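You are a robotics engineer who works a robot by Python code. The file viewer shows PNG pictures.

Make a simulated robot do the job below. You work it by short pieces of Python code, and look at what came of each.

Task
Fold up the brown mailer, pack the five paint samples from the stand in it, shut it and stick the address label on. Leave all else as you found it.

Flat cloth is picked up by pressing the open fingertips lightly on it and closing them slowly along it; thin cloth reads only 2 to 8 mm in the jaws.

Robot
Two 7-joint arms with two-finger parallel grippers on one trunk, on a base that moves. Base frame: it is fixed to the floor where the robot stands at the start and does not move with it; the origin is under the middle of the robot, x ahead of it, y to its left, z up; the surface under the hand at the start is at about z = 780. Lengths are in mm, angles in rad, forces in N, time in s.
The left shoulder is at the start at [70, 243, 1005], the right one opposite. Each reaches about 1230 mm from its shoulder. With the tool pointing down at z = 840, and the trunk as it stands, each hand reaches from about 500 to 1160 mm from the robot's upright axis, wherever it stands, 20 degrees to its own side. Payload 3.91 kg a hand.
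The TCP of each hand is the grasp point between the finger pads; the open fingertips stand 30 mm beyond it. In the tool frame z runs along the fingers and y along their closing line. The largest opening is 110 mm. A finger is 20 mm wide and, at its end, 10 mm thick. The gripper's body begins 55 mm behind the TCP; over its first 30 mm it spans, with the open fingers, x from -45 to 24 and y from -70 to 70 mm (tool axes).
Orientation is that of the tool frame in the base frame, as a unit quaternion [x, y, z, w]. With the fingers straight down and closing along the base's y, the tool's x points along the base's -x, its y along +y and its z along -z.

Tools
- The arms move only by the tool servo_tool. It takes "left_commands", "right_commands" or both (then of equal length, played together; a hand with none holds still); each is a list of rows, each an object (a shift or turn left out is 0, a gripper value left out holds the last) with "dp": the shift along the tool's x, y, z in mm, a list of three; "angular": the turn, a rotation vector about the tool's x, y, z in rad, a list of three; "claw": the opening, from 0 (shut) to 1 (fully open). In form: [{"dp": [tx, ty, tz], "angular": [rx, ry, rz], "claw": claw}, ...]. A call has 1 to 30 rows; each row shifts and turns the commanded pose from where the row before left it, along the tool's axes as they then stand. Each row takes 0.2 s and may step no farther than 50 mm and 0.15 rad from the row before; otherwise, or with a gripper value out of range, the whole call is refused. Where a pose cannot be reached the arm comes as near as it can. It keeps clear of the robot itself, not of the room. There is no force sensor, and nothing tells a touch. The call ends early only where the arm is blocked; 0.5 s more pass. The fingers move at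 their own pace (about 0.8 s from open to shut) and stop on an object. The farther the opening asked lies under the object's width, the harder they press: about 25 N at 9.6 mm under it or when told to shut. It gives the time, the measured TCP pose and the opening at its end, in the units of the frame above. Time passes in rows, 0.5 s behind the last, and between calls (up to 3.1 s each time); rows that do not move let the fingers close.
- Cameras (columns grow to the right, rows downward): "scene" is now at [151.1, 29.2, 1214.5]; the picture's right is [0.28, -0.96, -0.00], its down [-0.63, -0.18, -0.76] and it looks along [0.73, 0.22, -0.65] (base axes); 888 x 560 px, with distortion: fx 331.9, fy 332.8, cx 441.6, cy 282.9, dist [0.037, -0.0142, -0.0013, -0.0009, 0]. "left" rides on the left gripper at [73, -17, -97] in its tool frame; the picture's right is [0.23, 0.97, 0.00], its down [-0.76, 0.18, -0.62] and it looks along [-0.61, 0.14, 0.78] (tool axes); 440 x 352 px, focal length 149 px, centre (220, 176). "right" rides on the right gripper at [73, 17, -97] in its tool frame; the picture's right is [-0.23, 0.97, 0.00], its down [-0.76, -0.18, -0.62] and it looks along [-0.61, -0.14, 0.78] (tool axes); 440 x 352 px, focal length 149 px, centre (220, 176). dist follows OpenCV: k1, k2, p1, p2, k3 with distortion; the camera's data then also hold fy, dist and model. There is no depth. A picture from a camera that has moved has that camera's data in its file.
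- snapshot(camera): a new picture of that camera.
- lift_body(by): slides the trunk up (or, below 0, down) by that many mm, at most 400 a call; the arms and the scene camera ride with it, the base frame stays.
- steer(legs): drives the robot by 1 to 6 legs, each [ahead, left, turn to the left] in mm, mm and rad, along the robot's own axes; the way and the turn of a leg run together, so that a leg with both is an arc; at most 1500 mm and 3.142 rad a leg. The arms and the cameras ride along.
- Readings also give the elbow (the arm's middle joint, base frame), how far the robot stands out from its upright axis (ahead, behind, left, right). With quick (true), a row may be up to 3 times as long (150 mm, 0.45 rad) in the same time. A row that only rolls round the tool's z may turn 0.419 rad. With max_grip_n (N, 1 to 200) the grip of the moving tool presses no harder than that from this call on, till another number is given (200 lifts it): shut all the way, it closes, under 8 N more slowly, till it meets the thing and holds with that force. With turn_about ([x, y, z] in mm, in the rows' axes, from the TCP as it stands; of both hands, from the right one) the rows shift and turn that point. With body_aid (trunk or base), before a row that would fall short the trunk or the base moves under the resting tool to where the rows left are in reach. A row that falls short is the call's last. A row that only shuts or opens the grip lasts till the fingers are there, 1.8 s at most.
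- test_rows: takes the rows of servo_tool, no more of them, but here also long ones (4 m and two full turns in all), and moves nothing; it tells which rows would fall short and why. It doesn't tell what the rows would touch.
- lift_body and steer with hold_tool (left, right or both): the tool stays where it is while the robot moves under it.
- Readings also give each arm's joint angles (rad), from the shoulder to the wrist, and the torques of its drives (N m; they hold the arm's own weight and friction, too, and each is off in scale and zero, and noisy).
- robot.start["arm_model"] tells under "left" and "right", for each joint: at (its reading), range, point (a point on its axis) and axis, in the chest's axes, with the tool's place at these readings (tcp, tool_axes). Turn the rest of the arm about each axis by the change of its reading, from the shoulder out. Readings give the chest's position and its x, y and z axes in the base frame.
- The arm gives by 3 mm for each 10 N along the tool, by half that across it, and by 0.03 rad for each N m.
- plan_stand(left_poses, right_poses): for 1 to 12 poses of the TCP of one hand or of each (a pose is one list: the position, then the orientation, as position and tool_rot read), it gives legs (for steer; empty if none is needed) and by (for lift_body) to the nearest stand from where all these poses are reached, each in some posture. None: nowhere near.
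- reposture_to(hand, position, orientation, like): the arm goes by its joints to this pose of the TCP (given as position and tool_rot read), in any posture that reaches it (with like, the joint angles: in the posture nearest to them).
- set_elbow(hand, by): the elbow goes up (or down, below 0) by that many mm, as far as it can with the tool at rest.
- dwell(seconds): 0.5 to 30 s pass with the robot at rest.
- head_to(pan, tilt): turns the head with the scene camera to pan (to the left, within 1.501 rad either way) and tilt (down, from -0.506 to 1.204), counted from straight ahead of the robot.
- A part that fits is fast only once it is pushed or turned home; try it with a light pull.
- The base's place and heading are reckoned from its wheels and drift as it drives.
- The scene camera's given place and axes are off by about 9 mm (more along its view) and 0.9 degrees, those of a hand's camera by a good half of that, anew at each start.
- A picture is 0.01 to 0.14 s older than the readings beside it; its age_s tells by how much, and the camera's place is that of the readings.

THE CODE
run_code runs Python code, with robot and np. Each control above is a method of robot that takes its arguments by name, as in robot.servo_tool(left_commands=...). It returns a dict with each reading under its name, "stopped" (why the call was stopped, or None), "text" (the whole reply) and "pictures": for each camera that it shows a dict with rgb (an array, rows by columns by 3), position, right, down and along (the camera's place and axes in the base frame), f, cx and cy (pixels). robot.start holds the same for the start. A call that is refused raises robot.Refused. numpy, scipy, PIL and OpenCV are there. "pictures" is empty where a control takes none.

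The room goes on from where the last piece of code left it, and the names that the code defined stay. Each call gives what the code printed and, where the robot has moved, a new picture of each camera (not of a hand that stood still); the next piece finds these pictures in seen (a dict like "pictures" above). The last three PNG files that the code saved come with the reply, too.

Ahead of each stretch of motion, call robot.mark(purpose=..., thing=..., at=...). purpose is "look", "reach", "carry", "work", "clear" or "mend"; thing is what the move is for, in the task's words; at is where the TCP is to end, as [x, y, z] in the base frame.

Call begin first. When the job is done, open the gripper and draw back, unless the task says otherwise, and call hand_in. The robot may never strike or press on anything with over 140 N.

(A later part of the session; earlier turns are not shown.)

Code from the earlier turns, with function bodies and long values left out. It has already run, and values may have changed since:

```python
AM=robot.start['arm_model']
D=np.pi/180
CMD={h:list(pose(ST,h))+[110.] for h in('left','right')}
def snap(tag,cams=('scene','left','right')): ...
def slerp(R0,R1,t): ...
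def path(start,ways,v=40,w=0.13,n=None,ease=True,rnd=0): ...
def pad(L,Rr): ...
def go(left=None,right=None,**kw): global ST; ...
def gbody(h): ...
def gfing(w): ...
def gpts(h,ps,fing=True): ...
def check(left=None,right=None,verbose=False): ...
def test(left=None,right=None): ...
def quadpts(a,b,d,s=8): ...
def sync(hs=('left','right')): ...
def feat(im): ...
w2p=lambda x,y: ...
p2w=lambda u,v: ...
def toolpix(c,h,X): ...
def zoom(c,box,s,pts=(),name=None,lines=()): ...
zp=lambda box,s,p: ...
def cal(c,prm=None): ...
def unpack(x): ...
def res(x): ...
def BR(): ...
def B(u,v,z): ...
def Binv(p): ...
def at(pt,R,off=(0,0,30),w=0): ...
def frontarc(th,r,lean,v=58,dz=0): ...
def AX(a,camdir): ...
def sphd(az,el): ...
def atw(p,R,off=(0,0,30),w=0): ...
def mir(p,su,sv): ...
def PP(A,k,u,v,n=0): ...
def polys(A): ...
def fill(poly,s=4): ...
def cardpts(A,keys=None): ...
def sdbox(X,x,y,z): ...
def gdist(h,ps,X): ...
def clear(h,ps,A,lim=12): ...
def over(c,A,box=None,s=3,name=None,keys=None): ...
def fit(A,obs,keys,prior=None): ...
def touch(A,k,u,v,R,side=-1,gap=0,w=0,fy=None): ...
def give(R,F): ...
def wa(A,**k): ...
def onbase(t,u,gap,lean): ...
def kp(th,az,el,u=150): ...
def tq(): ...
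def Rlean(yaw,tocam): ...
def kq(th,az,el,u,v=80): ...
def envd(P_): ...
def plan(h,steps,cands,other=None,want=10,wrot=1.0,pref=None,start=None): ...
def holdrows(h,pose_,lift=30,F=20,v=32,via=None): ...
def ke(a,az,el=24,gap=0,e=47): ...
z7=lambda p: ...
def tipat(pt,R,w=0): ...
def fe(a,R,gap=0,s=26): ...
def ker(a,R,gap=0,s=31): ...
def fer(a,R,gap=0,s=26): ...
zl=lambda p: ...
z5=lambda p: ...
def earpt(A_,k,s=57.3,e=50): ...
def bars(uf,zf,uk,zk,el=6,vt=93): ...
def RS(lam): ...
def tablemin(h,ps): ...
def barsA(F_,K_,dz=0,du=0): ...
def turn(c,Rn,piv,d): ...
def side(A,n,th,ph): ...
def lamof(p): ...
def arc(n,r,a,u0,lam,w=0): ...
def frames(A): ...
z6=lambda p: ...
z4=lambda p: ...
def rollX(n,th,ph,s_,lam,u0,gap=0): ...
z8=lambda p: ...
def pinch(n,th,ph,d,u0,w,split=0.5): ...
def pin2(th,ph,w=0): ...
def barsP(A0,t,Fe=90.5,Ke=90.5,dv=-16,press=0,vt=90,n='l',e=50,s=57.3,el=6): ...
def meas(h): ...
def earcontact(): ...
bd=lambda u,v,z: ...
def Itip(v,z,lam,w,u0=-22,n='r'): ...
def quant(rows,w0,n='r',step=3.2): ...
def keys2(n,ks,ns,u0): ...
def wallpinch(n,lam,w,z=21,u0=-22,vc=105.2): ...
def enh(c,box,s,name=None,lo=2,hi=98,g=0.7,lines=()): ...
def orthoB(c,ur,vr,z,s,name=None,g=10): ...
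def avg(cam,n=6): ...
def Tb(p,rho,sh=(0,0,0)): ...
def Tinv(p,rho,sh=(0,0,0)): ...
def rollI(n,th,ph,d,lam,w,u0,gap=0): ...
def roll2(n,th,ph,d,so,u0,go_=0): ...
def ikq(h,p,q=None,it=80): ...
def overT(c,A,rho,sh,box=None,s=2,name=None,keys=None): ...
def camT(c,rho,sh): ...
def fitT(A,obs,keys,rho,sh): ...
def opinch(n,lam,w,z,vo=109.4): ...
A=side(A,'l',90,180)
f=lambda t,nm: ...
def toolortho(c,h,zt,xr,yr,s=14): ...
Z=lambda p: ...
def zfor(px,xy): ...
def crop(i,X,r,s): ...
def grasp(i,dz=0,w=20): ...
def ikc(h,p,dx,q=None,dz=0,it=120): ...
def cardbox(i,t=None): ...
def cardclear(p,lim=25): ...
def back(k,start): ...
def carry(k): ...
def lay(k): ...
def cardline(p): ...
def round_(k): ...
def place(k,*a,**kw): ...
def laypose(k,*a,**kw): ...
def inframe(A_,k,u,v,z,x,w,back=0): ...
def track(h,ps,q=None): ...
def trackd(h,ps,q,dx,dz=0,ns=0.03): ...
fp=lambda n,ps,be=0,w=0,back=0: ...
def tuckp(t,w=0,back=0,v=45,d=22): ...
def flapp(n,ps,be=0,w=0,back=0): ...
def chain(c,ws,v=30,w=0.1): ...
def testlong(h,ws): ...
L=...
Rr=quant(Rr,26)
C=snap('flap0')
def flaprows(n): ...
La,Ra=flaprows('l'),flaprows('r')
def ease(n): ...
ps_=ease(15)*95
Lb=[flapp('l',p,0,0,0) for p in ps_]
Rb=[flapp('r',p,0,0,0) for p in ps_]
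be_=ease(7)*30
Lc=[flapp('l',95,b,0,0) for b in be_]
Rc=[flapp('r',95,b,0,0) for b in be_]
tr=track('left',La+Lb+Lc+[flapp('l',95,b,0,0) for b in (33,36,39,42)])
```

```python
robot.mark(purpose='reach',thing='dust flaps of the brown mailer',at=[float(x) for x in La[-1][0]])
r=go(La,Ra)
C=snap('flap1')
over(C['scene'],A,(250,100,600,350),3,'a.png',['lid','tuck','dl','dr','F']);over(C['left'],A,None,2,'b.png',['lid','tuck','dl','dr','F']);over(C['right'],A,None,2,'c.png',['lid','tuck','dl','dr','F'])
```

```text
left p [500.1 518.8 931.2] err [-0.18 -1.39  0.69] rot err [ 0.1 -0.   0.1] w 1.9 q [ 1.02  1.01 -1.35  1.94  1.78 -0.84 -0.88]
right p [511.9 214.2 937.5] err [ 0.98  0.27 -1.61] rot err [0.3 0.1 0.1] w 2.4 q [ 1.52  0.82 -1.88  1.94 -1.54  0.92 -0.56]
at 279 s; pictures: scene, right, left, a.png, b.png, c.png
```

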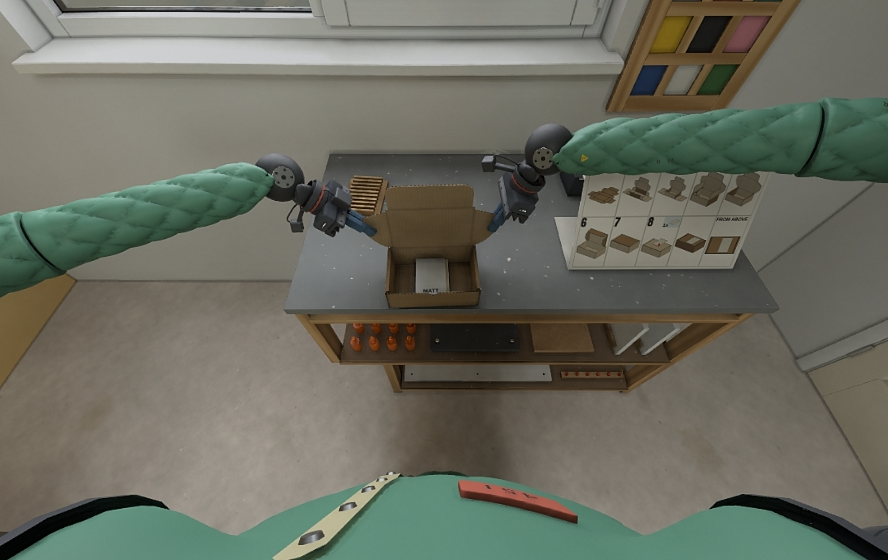

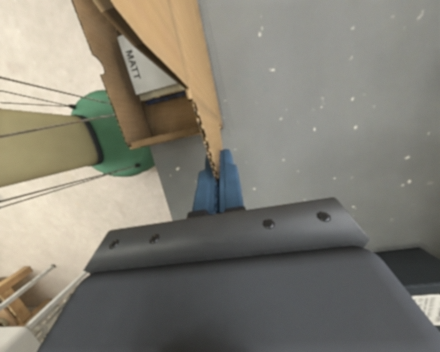

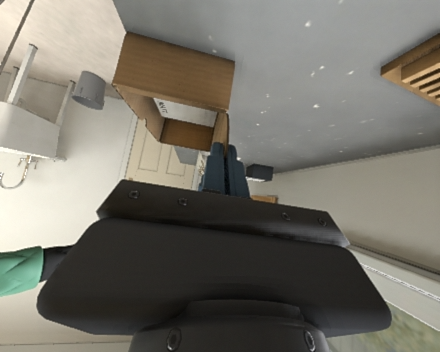

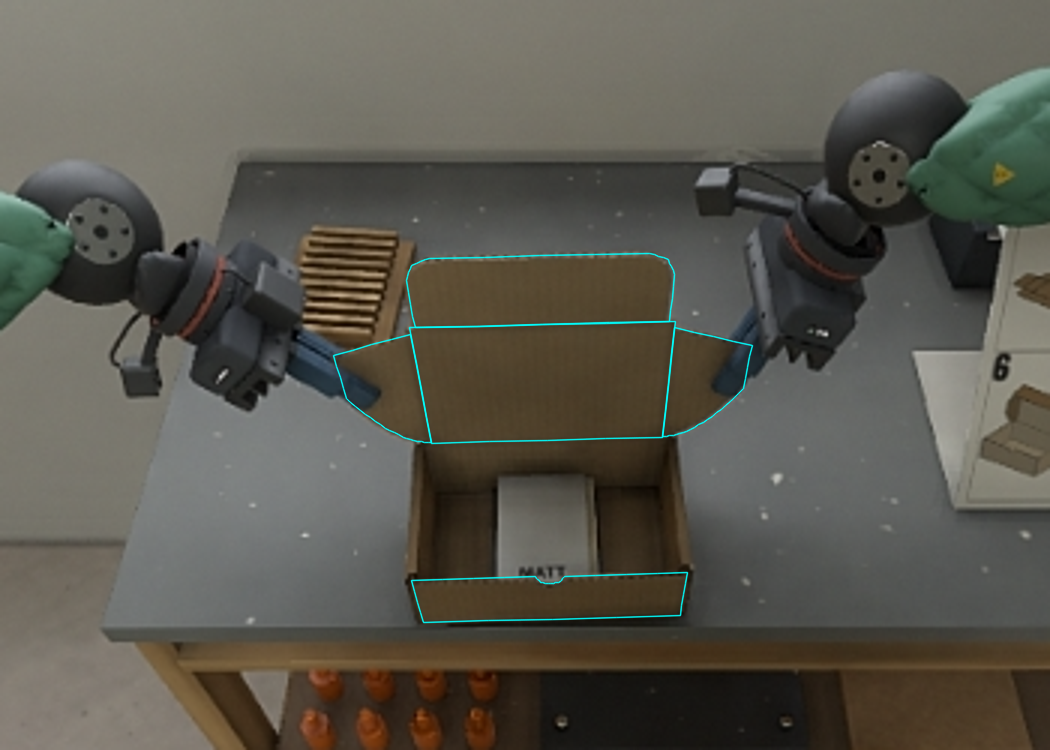

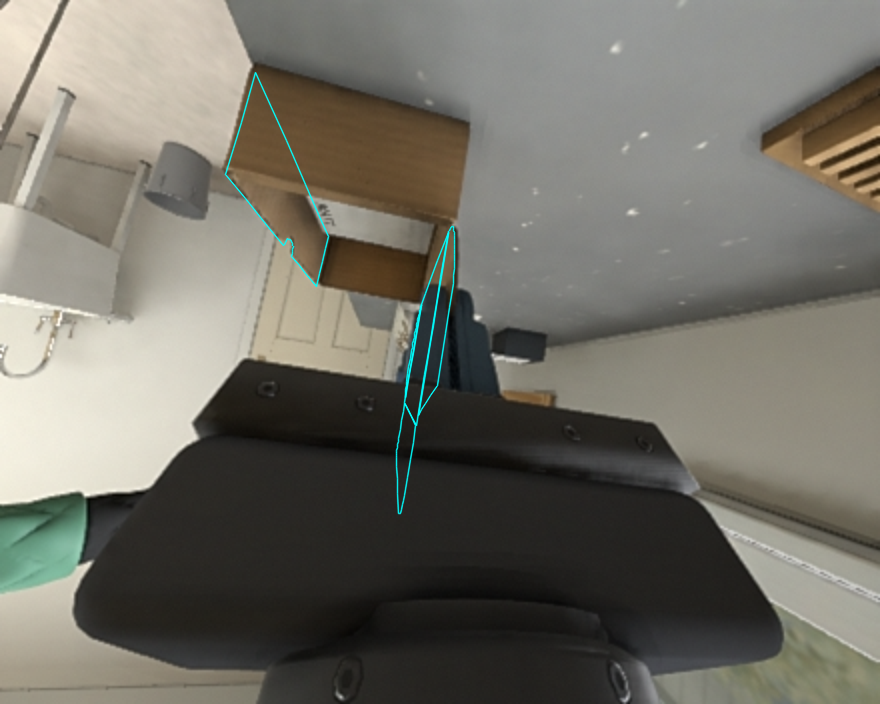

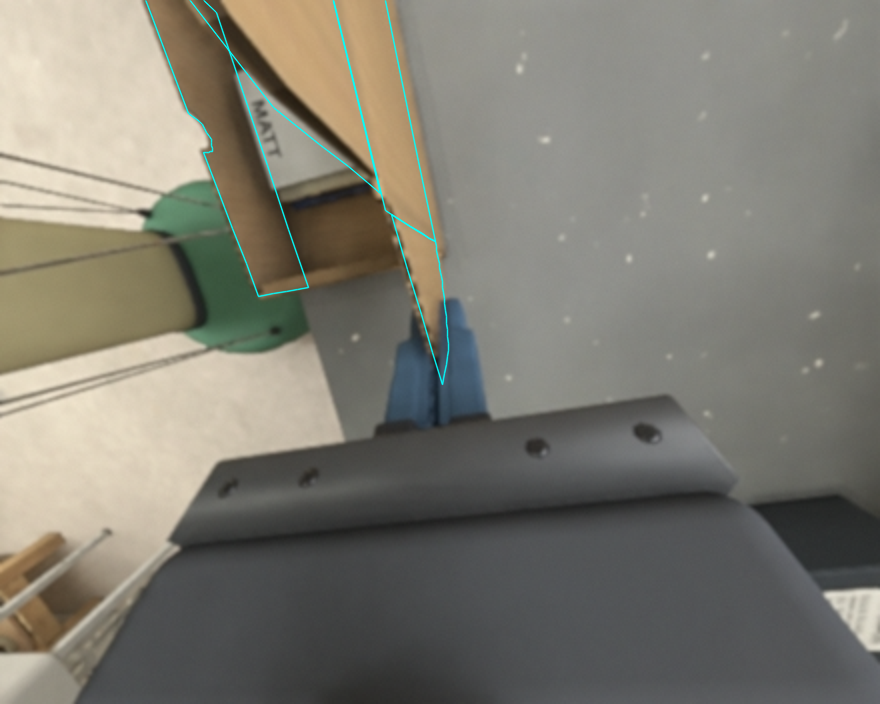

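```python
robot.mark(purpose='work',thing='dust flaps of the brown mailer',at=[float(x) for x in Lb[-1][0]])
r=go(Lb,Rb)
A['dl']=A['dr']=95
C=snap('flap2')
ks=['lid','tuck','dl','dr','F','sl','sr']
over(C['scene'],A,(300,120,560,340),4,'a.png',ks);over(C['left'],A,None,2,'b.png',ks);over(C['right'],A,None,2,'c.png',ks)
```

```text
left p [441.8 454.4 931. ] err [-1.78  0.6   0.98] rot err [ 0.1 -0.3  0.2] w 1.9 q [ 0.69  0.72 -1.18  2.28  0.12 -1.65  1.36]
right p [455.4 269.7 937.6] err [ 0.54 -1.27 -1.06] rot err [-0.  -0.4 -0. ] w 2.4 q [ 1.36  0.68 -1.75  2.16 -2.3   1.42  1.64]
at 283 s; pictures: scene, right, left, a.png, b.png, c.png
```

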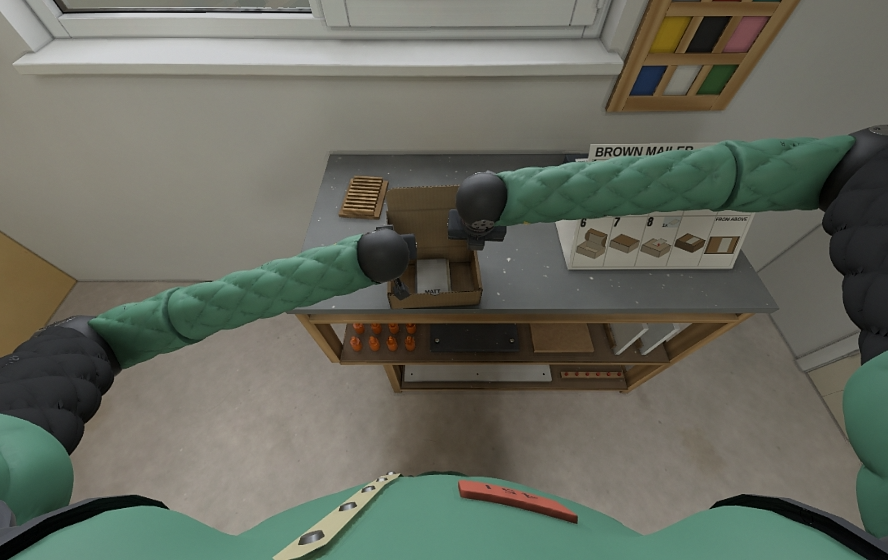

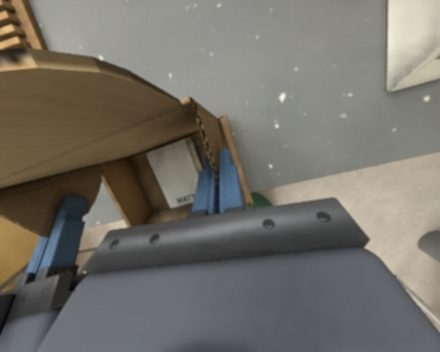

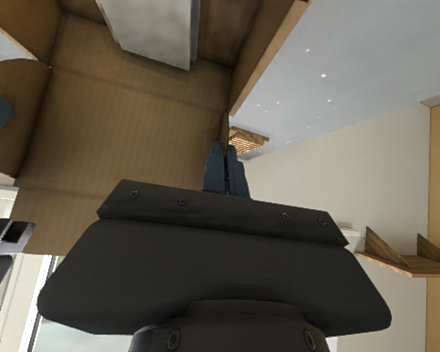

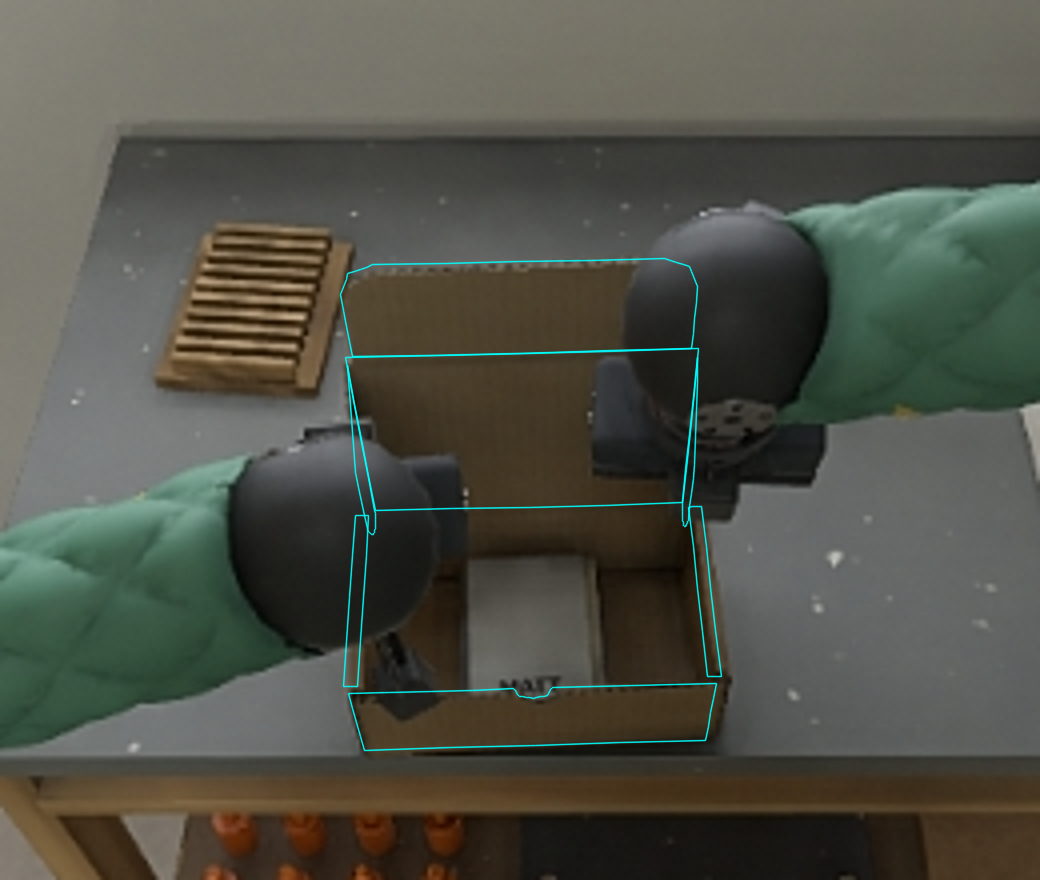

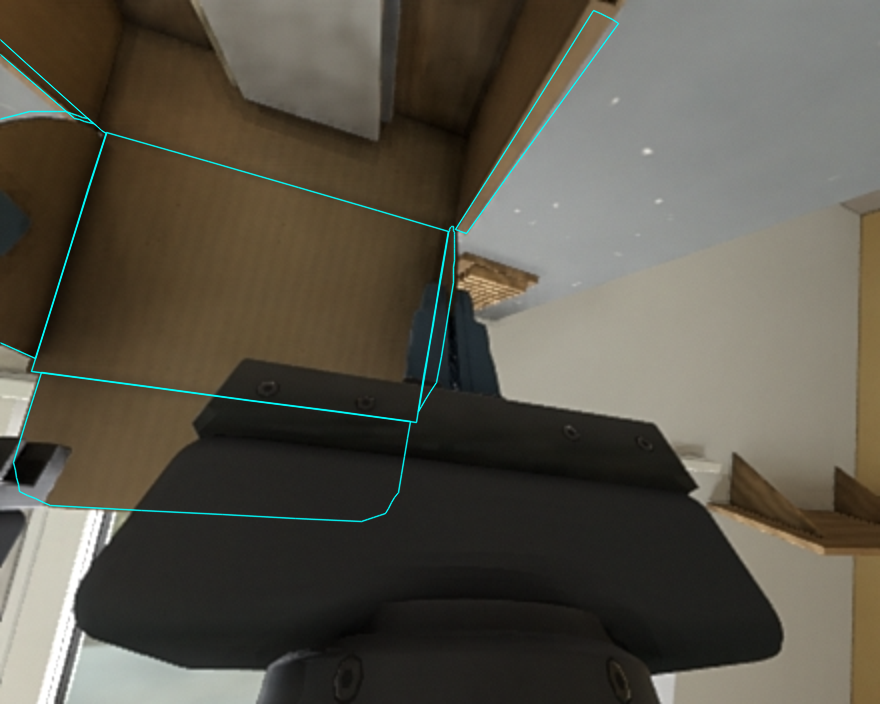

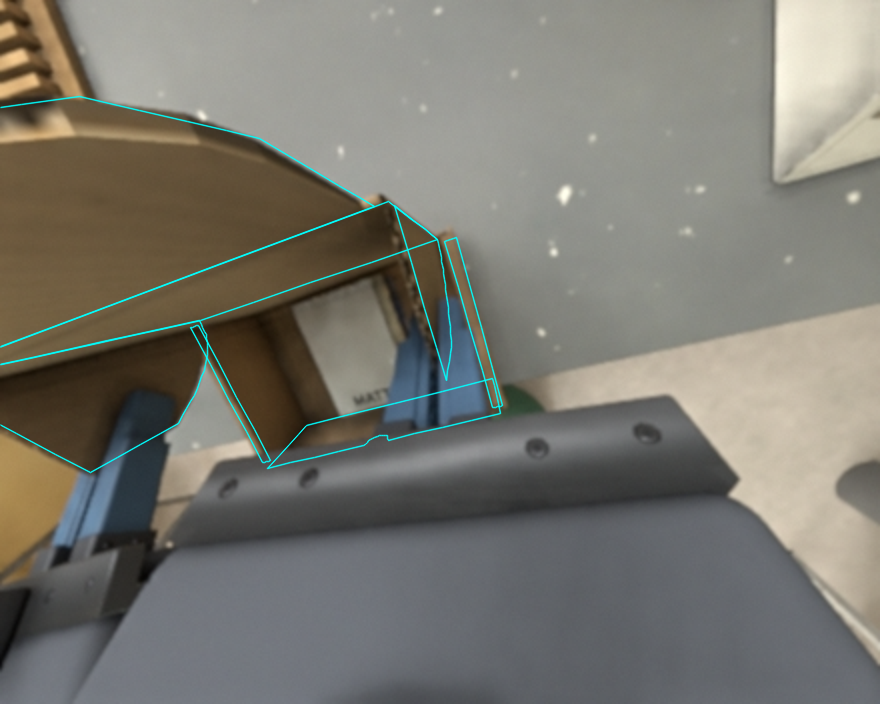

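```python
for bmax in (30,34,38):
    be_=ease(8)*bmax
    Lc=[flapp('l',95,b,0,0) for b in be_];Rc=[flapp('r',95,b,0,0) for b in be_]
    print(bmax);test(Lc,Rc)
zoom(C['scene'],(370,230,500,320),8,name='a.png')
zoom(C['left'],(150,40,330,180),6,name='b.png')
zoom(C['right'],(150,70,290,230),6,name='c.png')
```

```text
30
every row is in reach
34
right hand would fall short: row 8 (row 8: joint 3, 5 at its end (1 is at the shoulder); short by 4.0 mm and 0.035 rad; another posture of the arm reaches the last pose; with body_aid the robot looks for a place from which the rows are in reach)
38
right hand would fall short: row 7, 8 (row 7: joint 3, 5 at its end (1 is at the shoulder); short by 8.0 mm and 0.07 rad; another posture of the arm reaches the last pose; with body_aid the robot looks for a place from which the rows are in reach)
at 283 s; pictures: scene, a.png, b.png, c.png
```

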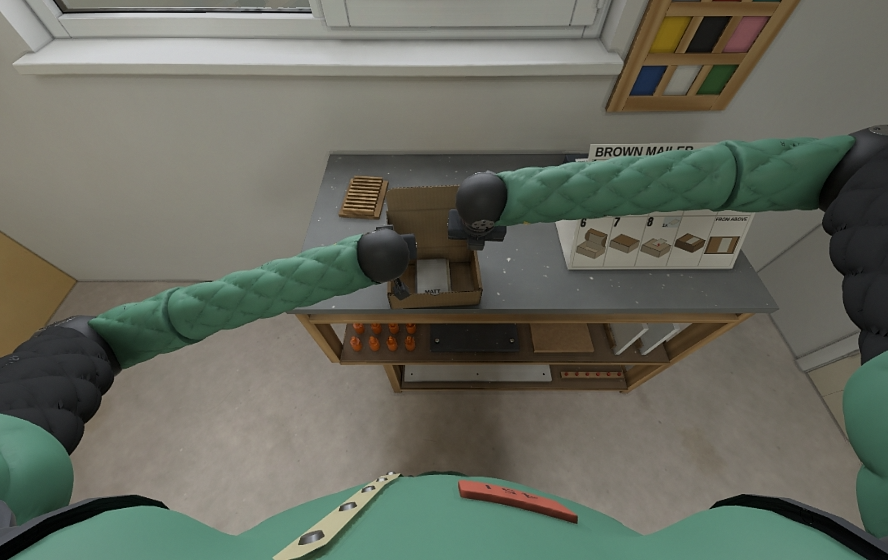

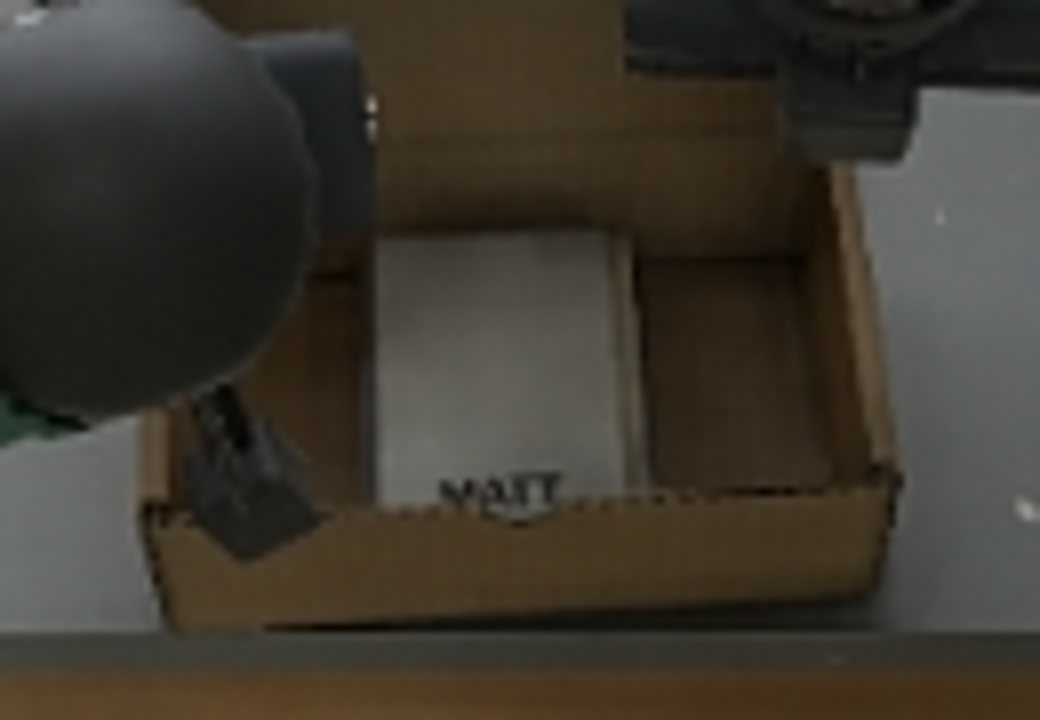

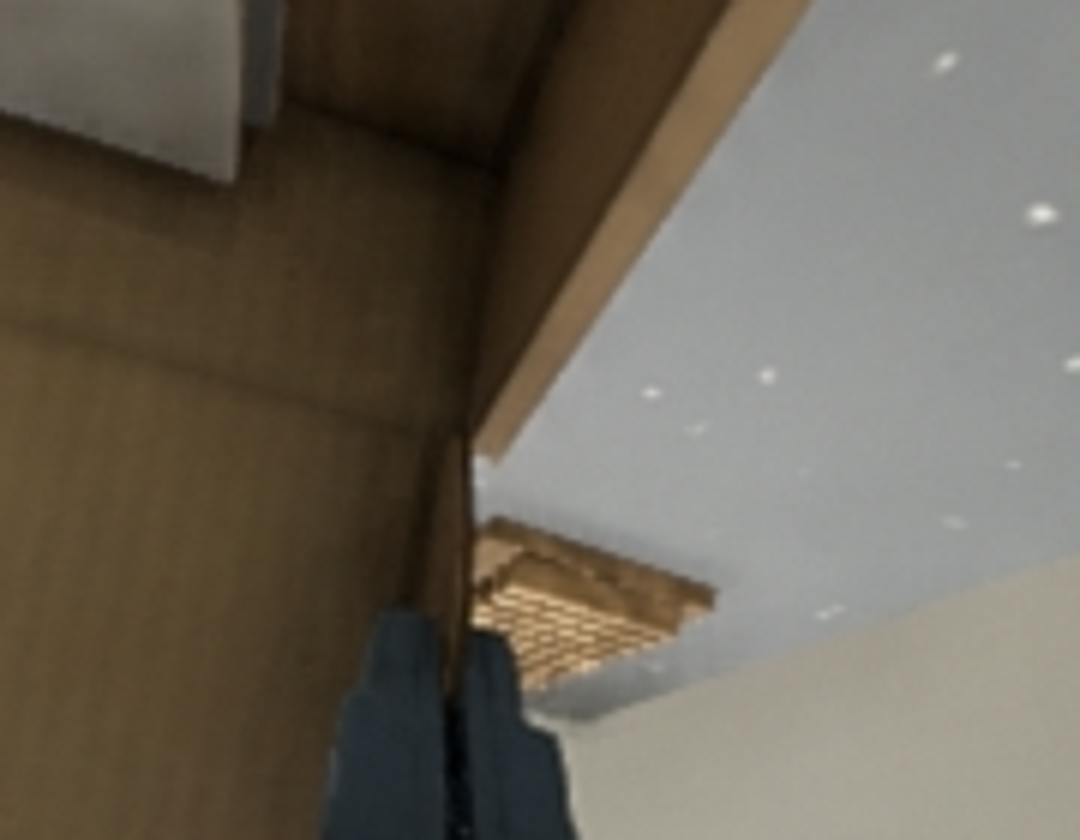

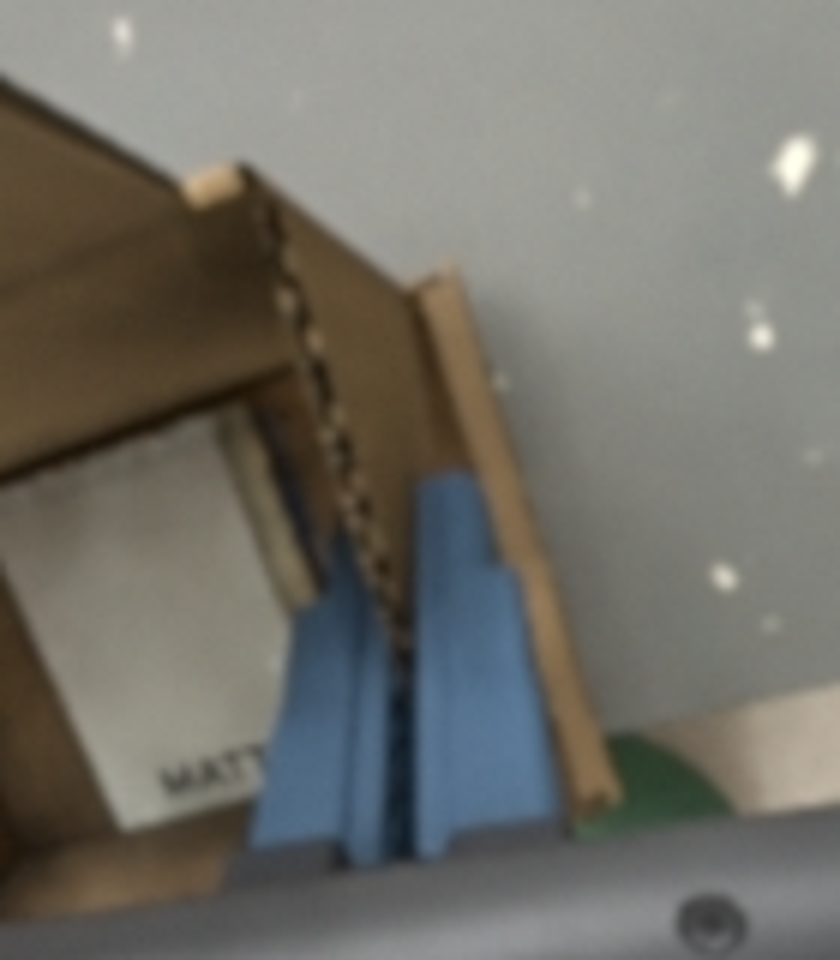

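```python
be_=ease(8)*30
Lc=[flapp('l',95,b,0,0) for b in be_];Rc=[flapp('r',95,b,0,0) for b in be_]
robot.mark(purpose='work',thing='lid of the brown mailer',at=[float(x) for x in Lc[-1][0]])
r=go(Lc,Rc)
A['lid']=30
C=snap('flap3')
ks=['lid','tuck','dl','dr','F','sl','sr']
over(C['scene'],A,(300,150,560,370),4,'a.png',ks);over(C['left'],A,None,2,'b.png',ks);over(C['right'],A,None,2,'c.png',ks)
```

```text
left p [409.4 452.5 891.2] err [-1.83 -0.17  1.82] rot err [-0.  -0.2  0.4] w 1.9 q [ 0.56  0.74 -1.36  2.24 -0.64 -1.51  1.57]
right p [417.6 270.  898. ] err [ 0.06  0.34 -1.3 ] rot err [ 0.4 -0.2  0.2] w 2.4 q [ 1.75  0.33 -2.51  2.27 -2.88  1.43  2.51]
at 285 s; pictures: scene, right, left, a.png, b.png, c.png
```

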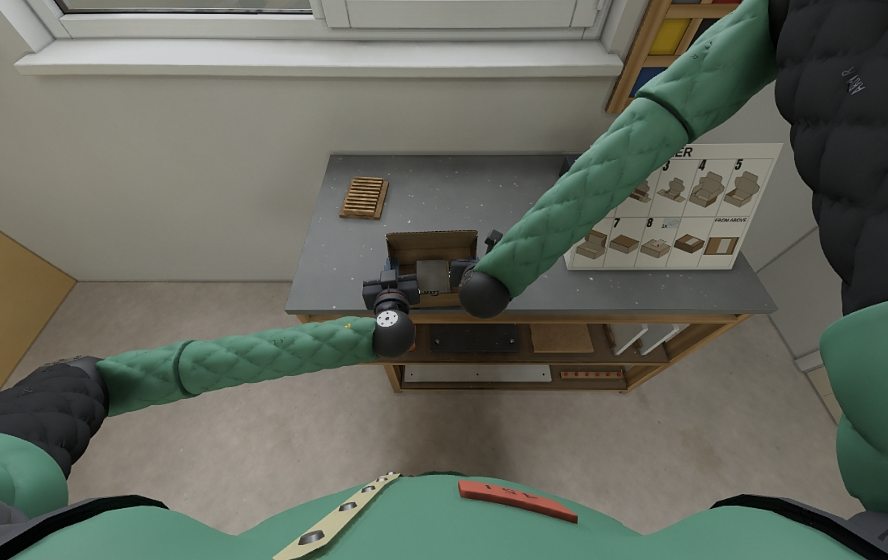

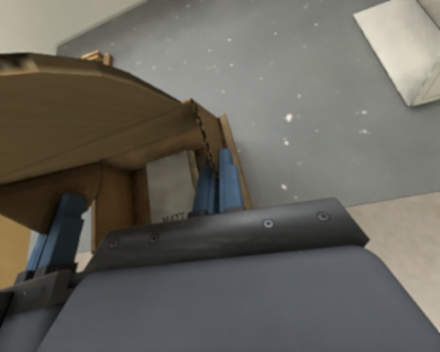

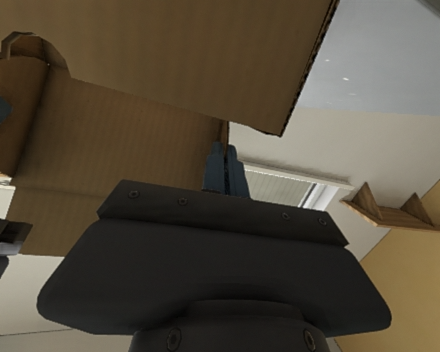

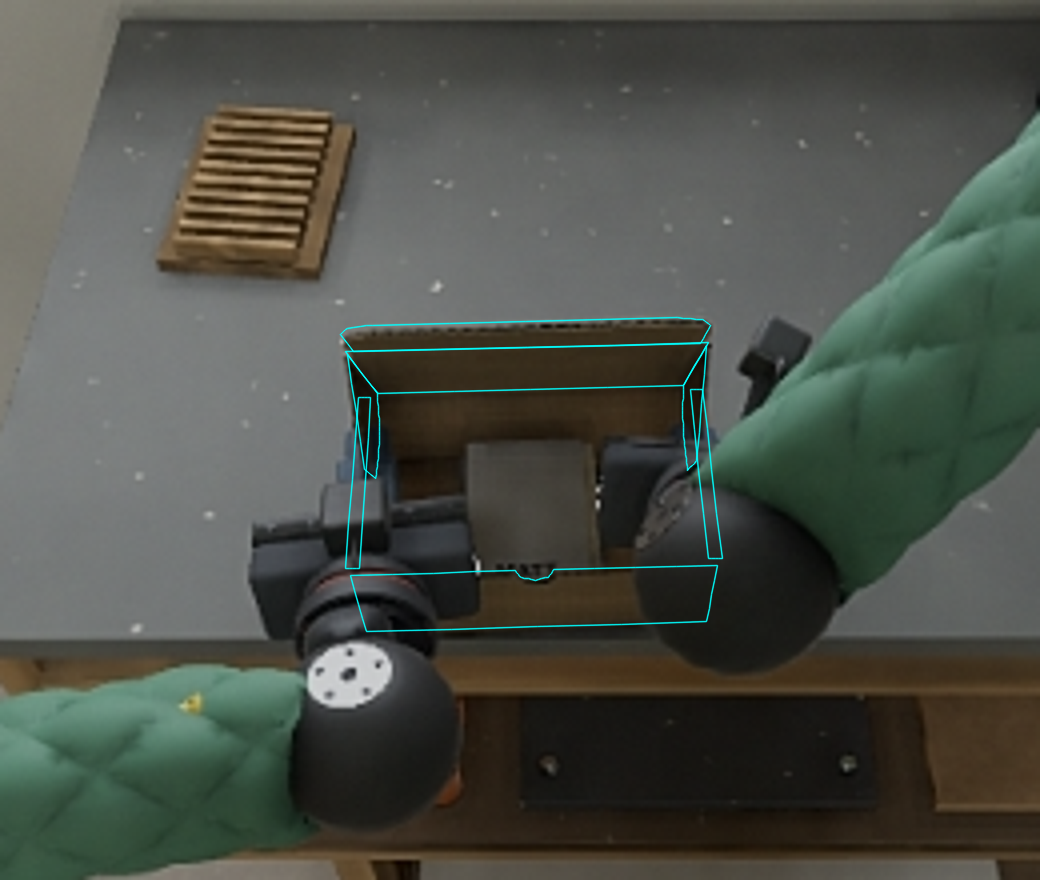

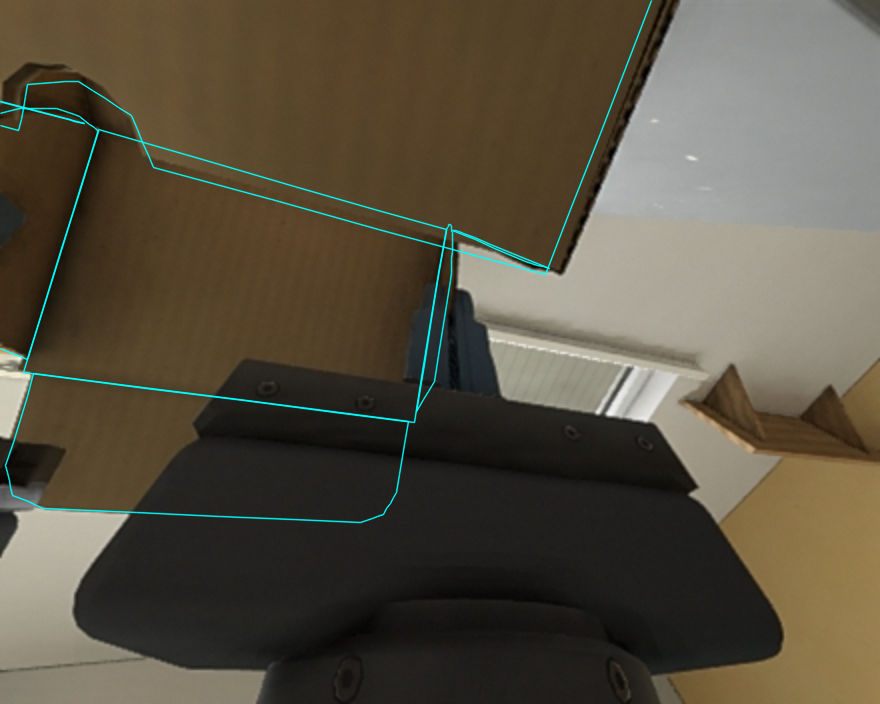

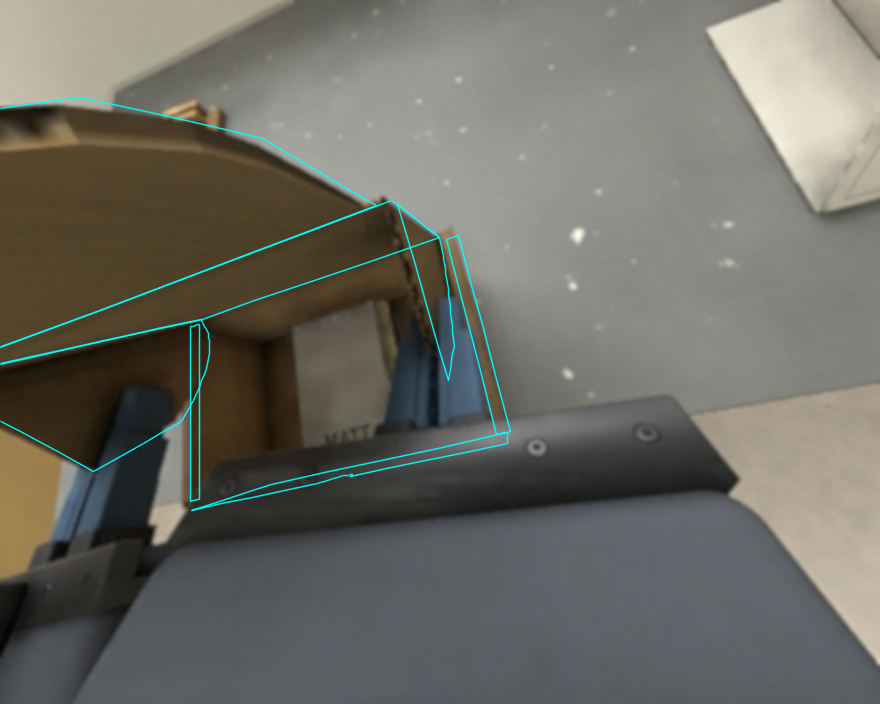

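```python
def geo2(be,ta):
    A_=wa(A,lid=be,tuck=ta)
    H=Binv(PP(A_,'lid',134.7,0))[[0,2]];T=Binv(PP(A_,'lid',264.5,0))[[0,2]];E=Binv(PP(A_,'tuck',326.5,0))[[0,2]]
    dL=(T-H)/np.linalg.norm(T-H);dT=(E-T)/62;nL=np.array([dL[1],-dL[0]]);nT=np.array([dT[1],-dT[0]])
    return H,T,dL,dT,nL,nT
def hand2(Pi,phi,w,v,cam):
    "Pi: inner tip edge of the front finger (u,z); phi: lean of the fingers forward from straight down"
    c=np.array([np.cos(phi*D),np.sin(phi*D)]);z=np.array([np.sin(phi*D),-np.cos(phi*D)]);t=Pi+c*w/2-z*30
    return [B(t[0],v,t[1]),AX(-bd(z[0],0,z[1]),bd(0,cam,0)),w]
def foldp(be,ta,d,phi,w,v=-35,cam=-1,gap=0):
    H,T,dL,dT,nL,nT=geo2(be,ta);c=np.array([np.cos(phi*D),np.sin(phi*D)])
    if c@nT>0: Pi=T+(d+9)*dT+nT*(1.1+gap)+9*c
    else: Pi=T+d*dT+nT*(1.1+gap)
    return hand2(Pi,phi,w,v,cam)
def vsol(be,ta,d,a):
    H,T,dL,dT,nL,nT=geo2(be,ta);Pi=T+d*dT+nT*1.1;Pa=T-a*dL+nL*1.1;c=Pa-Pi
    return Pi,np.arctan2(c[1],c[0])/D,np.linalg.norm(c)
for be in (37,50,62,68): print(be,vsol(be,114,37,30))
for cam in (-1,1):
    pre=foldp(37,0,37,0,60,cam=cam,gap=12)
    f0=flapp('r',95,30,9,50)
    w1=[f0[0]+bd(0,-35,25),slerp(f0[1],pre[1],.2),20]
    w2=[B(-40,-125,262),slerp(f0[1],pre[1],.62),45]
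    w3=[pre[0]+bd(0,-25,22),slerp(f0[1],pre[1],.92),60]
    ps=path(CMD['right'],[f0,w1,w2,w3,pre],rnd=20)
    fo=[foldp(37,t,37,0,60,cam=cam) for t in np.linspace(0,100,6)]+[hand2(*vsol(b,114,37,30),-35,cam) for b in (37,45,53,61,68)]
    print('cam',cam,len(ps))
    for t in track('right',ps+fo)[::2]: print(np.round(t[0],2),round(t[1],2),round(t[2],2))
print(AM['right'].keys() if hasattr(AM['right'],'keys') else type(AM['right']))
print([j['range'] for j in robot.start['arm_model']['right']['joints']] if 'joints' in robot.start['arm_model']['right'] else robot.start['arm_model']['right'])
```

```text
37 (array([-31.47, 140.13]), np.float64(13.180495323802912), np.float64(38.78279973782825))
50 (array([-44.95, 116.35]), np.float64(26.18049532380278), np.float64(38.782799737828185))
62 (array([-52.34,  92.22]), np.float64(38.180495323802816), np.float64(38.78279973782826))
68 (array([-54.11,  79.71]), np.float64(44.18049532380295), np.float64(38.78279973782828))
cam -1 17
[ 1.72  0.36 -2.46  2.28 -2.86  1.45  2.45] 1.24 0.0
[ 1.64  0.49 -2.31  2.36 -2.82  1.55  2.36] 0.0 0.04
[ 1.52  0.64 -2.08  2.38 -2.68  1.6   2.32] 0.0 0.14
[ 1.43  0.69 -1.86  2.36 -2.49  1.66  2.35] 0.0 0.15
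[ 1.39  0.71 -1.69  2.33 -2.29  1.71  2.44] 0.0 0.19
[ 1.37  0.71 -1.57  2.27 -2.09  1.74  2.57] 0.0 0.24
[ 1.33  0.65 -1.48  2.16 -1.95  1.74  2.71] 0.0 0.27
[ 1.28  0.59 -1.4   2.06 -1.85  1.73  2.85] 0.0 0.15
[ 1.23  0.55 -1.38  2.01 -1.82  1.7   2.95] 0.0 0.05
[ 1.22  0.56 -1.41  2.05 -1.84  1.68  2.98] 0.0 0.02
[ 1.2   0.57 -1.44  2.05 -1.88  1.65  2.99] 0.0 0.02
[ 1.19  0.56 -1.47  2.01 -1.9   1.61  2.96] 0.0 0.04
[ 0.96  0.57 -1.34  2.18 -2.43  1.7   2.98] 0.0 0.02
[ 0.82  0.59 -1.39  2.25 -2.86  1.68  2.99] 0.13 0.0
cam 1 18
[ 1.72  0.36 -2.46  2.28 -2.86  1.45  2.45] 1.23 0.0
[ 1.73  0.44 -2.41  2.37 -2.86  1.45  2.3 ] 1.93 0.0
[ 1.68  0.65 -2.29  2.41 -2.83  1.29  1.87] 0.0 0.03
[ 1.66  0.77 -2.14  2.4  -2.64  1.17  1.45] 0.0 0.11
[ 1.68  0.81 -2.04  2.38 -2.38  1.1   1.07] 0.0 0.13
[ 1.7   0.82 -1.96  2.34 -2.1   1.1   0.69] 0.0 0.18
[ 1.69  0.76 -1.89  2.24 -1.89  1.16  0.38] 0.0 0.27
[ 1.67  0.66 -1.84  2.13 -1.72  1.24  0.1 ] 0.0 0.39
[ 1.64  0.56 -1.83  2.03 -1.63  1.33 -0.1 ] 0.0 0.48
[ 1.61  0.55 -1.82  2.03 -1.64  1.35 -0.12] 0.0 0.48
[ 1.56  0.55 -1.82  2.06 -1.7   1.35 -0.09] 0.0 0.46
[ 1.51  0.55 -1.82  2.04 -1.75  1.35 -0.09] 0.0 0.48
[ 1.49  0.56 -1.85  2.12 -2.04  1.34  0.05] 0.0 0.39
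[ 1.46  0.54 -1.96  2.23 -2.44  1.4   0.28] 0.0 0.29
[ 1.47  0.46 -2.15  2.26 -2.79  1.5   0.51] 0.0 0.08
dict_keys(['at', 'range', 'point', 'axis', 'slides', 'tcp', 'tool_axes'])
{'at': [1.64619, 0.68469, -1.14354, 1.80991, -1.39469, 2.01167, -1.96472], 'range': [[-1.15192, 2.96706], [-0.40143, 2.56563], [-2.56563, 2.56563], [0.03491, 2.51327], [-2.86234, 2.86234], [-2.00713, 2.00713], [-3.00197, 3.00197]], 'point': [[61.4, -157.9, 1.0], [61.4, -244.5, 0.8], [186.7, -347.1, 11.1], [498.9, -560.4, 52.4], [585.9, -443.9, 128.1], [701.5, -160.8, 275.6], [702.4, -160.7, 220.6]], 'axis': [[0.0, -1.0, -0.002], [0.0838, 0.002, -0.9965], [0.7719, -0.6326, 0.0637], [-0.3374, -0.3228, 0.8843], [0.3407, 0.8338, 0.4343], [-0.9231, 0.3844, -0.0139], [0.0161, 0.0025, -0.9999]], 'slides': [False, False, False, False, False, False, False], 'tcp': [704.6, -160.3, 85.6], 'tool_axes': [[-0.9999, 0.0007, -0.016], [0.0006, 1.0, 0.0025], [0.0161, 0.0025, -0.9999]]}
at 285 s; pictures: none, as the robot has not moved
```

```python
VV=-10
pre=foldp(37,0,37,0,54,v=VV,cam=1,gap=14)
f00=flapp('r',95,30,9,0)
f0=flapp('r',95,30,9,45);f0[0]=f0[0]+bd(0,0,2)
f0[1]=slerp(f0[1],pre[1],.03)
w1=[f0[0]+bd(-12,-35,32),slerp(f0[1],pre[1],.22),20]
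w2=[B(-55,-128,270),slerp(f0[1],pre[1],.55),40]
w3=[pre[0]+bd(0,-45,30),slerp(f0[1],pre[1],.88),54]
Rr=[f00]+quant(path(f00,[f0,w1,w2,w3,pre],rnd=15),9,'r')
Rr[-1]=pre
L=[flapp('l',95,30,0,0)]*2+[flapp('l',95-3*t,30+7*t,0,0) for t in (.25,.55,.85,1)]
bes=[30,30]+[30+7*t for t in (.25,.55,.85,1)]
Lp,Rp,n=pad(L,Rr)
for i in range(n):
    b=bes[min(i,len(bes)-1)];A_=wa(A,lid=b,dl=92,dr=95 if i<4 else 85)
    print(i,round(b),np.round(Binv(Rp[i][0])),round(Rp[i][2],1),clear('right',Rp[i],A_,20),clear('left',Lp[i],A_,15) if i<7 else '')
print('left table',tablemin('left',L))
check(L,Rr);test(L,Rr)
```

```text
0 30 [-26. -92. 119.] 9 {'f:dr': 4.5} {'f:dl': -3.1}
1 30 [-37. -91. 128.] 9 {'f:dr': 4.2} {'f:dl': -3.1}
2 32 [-57. -91. 146.] 9 {'f:dr': 4.0} {'f:dl': -2.4}
3 34 [ -65. -102.  158.] 14.1 {'f:dr': 9.9} {'f:dl': -1.4}
4 36 [ -69. -113.  169.] 17.6 {'f:dr': 19.8} {'f:dl': -0.5}
5 37 [ -72. -124.  179.] 21.5 {} {'f:dl': -0.0}
6 37 [ -70. -127.  197.] 25.8 {} {'f:dl': -0.0}
7 37 [ -66. -127.  216.] 30.1 {'f:tuck': 19.3} 
8 37 [ -62. -128.  236.] 34.4 {'f:tuck': 13.4} 
9 37 [ -57. -128.  255.] 38.6 {'f:tuck': 17.3} 
10 37 [ -51. -125.  270.] 42.1 {} 
11 37 [ -39. -108.  272.] 42.1 {} 
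12 37 [-25. -93. 274.] 48.2 {'f:tuck': 18.0} 
13 37 [-13. -77. 275.] 48.2 {} 
14 37 [  2. -62. 277.] 53.4 {} 
15 37 [  7. -39. 267.] 53.4 {} 
16 37 [  7. -19. 254.] 53.4 {'f:tuck': 17.8} 
17 37 [  7. -10. 248.] 54 {'f:tuck': 14.4} 
left table 52.3
18 rows {'left ikerr': (-0.0, 17), 'left margin': (0.29, 0), 'left zmin': (791.71, 17), 'left body zmin': (791.71, 17), 'left sheet': (399.45, 1), 'left stand': (231.5, 1), 'left disp': (559.69, 0), 'left wall': (498.2, 1), 'right ikerr': (-2.14, 3), 'right margin': (0.0, 0), 'right zmin': (872.45, 0), 'right body zmin': (894.14, 0), 'right sheet': (253.99, 0), 'right stand': (267.17, 17), 'right disp': (415.59, 0), 'right wall': (385.69, 17), 'hands': (30.38, 0)}
{'left': array([ 0.24,  0.68, -1.06,  2.18, -0.86, -1.24,  1.45]), 'right': array([ 1.64,  0.49, -1.83,  1.99, -1.61,  1.34, -0.11])}
every row is in reach
at 285 s; pictures: scene
```

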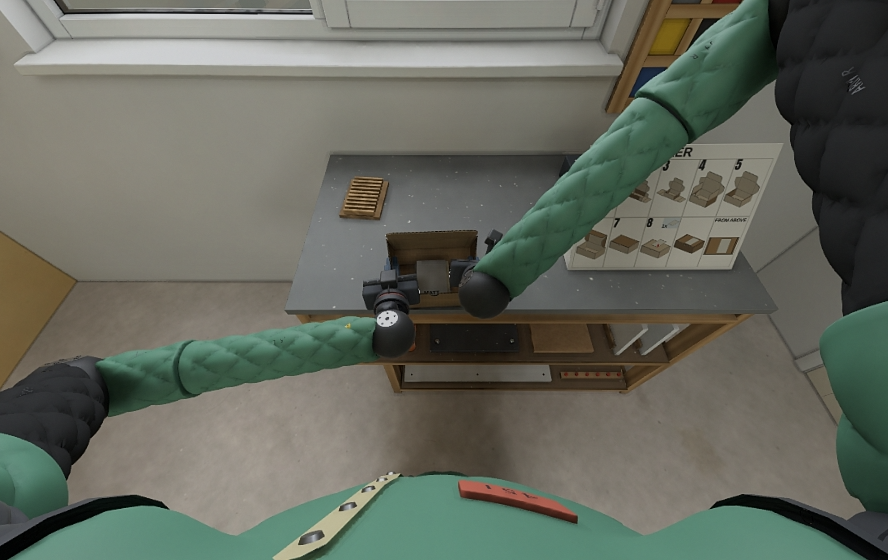

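```python
ts=(0,.25,.6,.9,1)
L=[flapp('l',95-3*t,30+7*t,0,0) for t in ts]
Lp,Rp,n=pad(L,Rr)
for i in range(6):
    b=30+7*ts[min(i,4)];print(i,clear('right',Rp[i],wa(A,lid=b,dr=95 if i<3 else 86),16))
robot.mark(purpose='reach',thing='tuck flap of the brown mailer',at=[float(x) for x in Rr[-1][0]])
r=go(L,Rr)
A['lid']=37;A['dl']=92;A['dr']=86
C=snap('tuck0')
ks=['lid','tuck','dl','dr','F','sl','sr']
over(C['scene'],A,(300,150,560,370),4,'a.png',ks);over(C['left'],A,None,2,'b.png',ks);over(C['right'],A,None,2,'c.png',ks)
```

```text
0 {'f:dr': 4.5}
1 {'f:dr': 4.0}
2 {'f:dr': 3.6}
3 {'f:dr': 11.6}
4 {}
5 {}
left p [406.3 455.4 879.9] err [-0.48 -0.21  2.15] rot err [-0.3 -0.3 -0.3] w 1.9 q [ 0.54  0.76 -1.41  2.2  -0.81 -1.44  1.62]
right p [ 448.9  350.9 1027. ] err [ 1.09 -1.64 -1.  ] rot err [ 0.2 -0.2  0.3] w 53.7 q [ 1.94  0.39 -2.17  2.02 -1.44  1.03 -0.11]
at 290 s; pictures: scene, right, left, a.png, b.png, c.png
```

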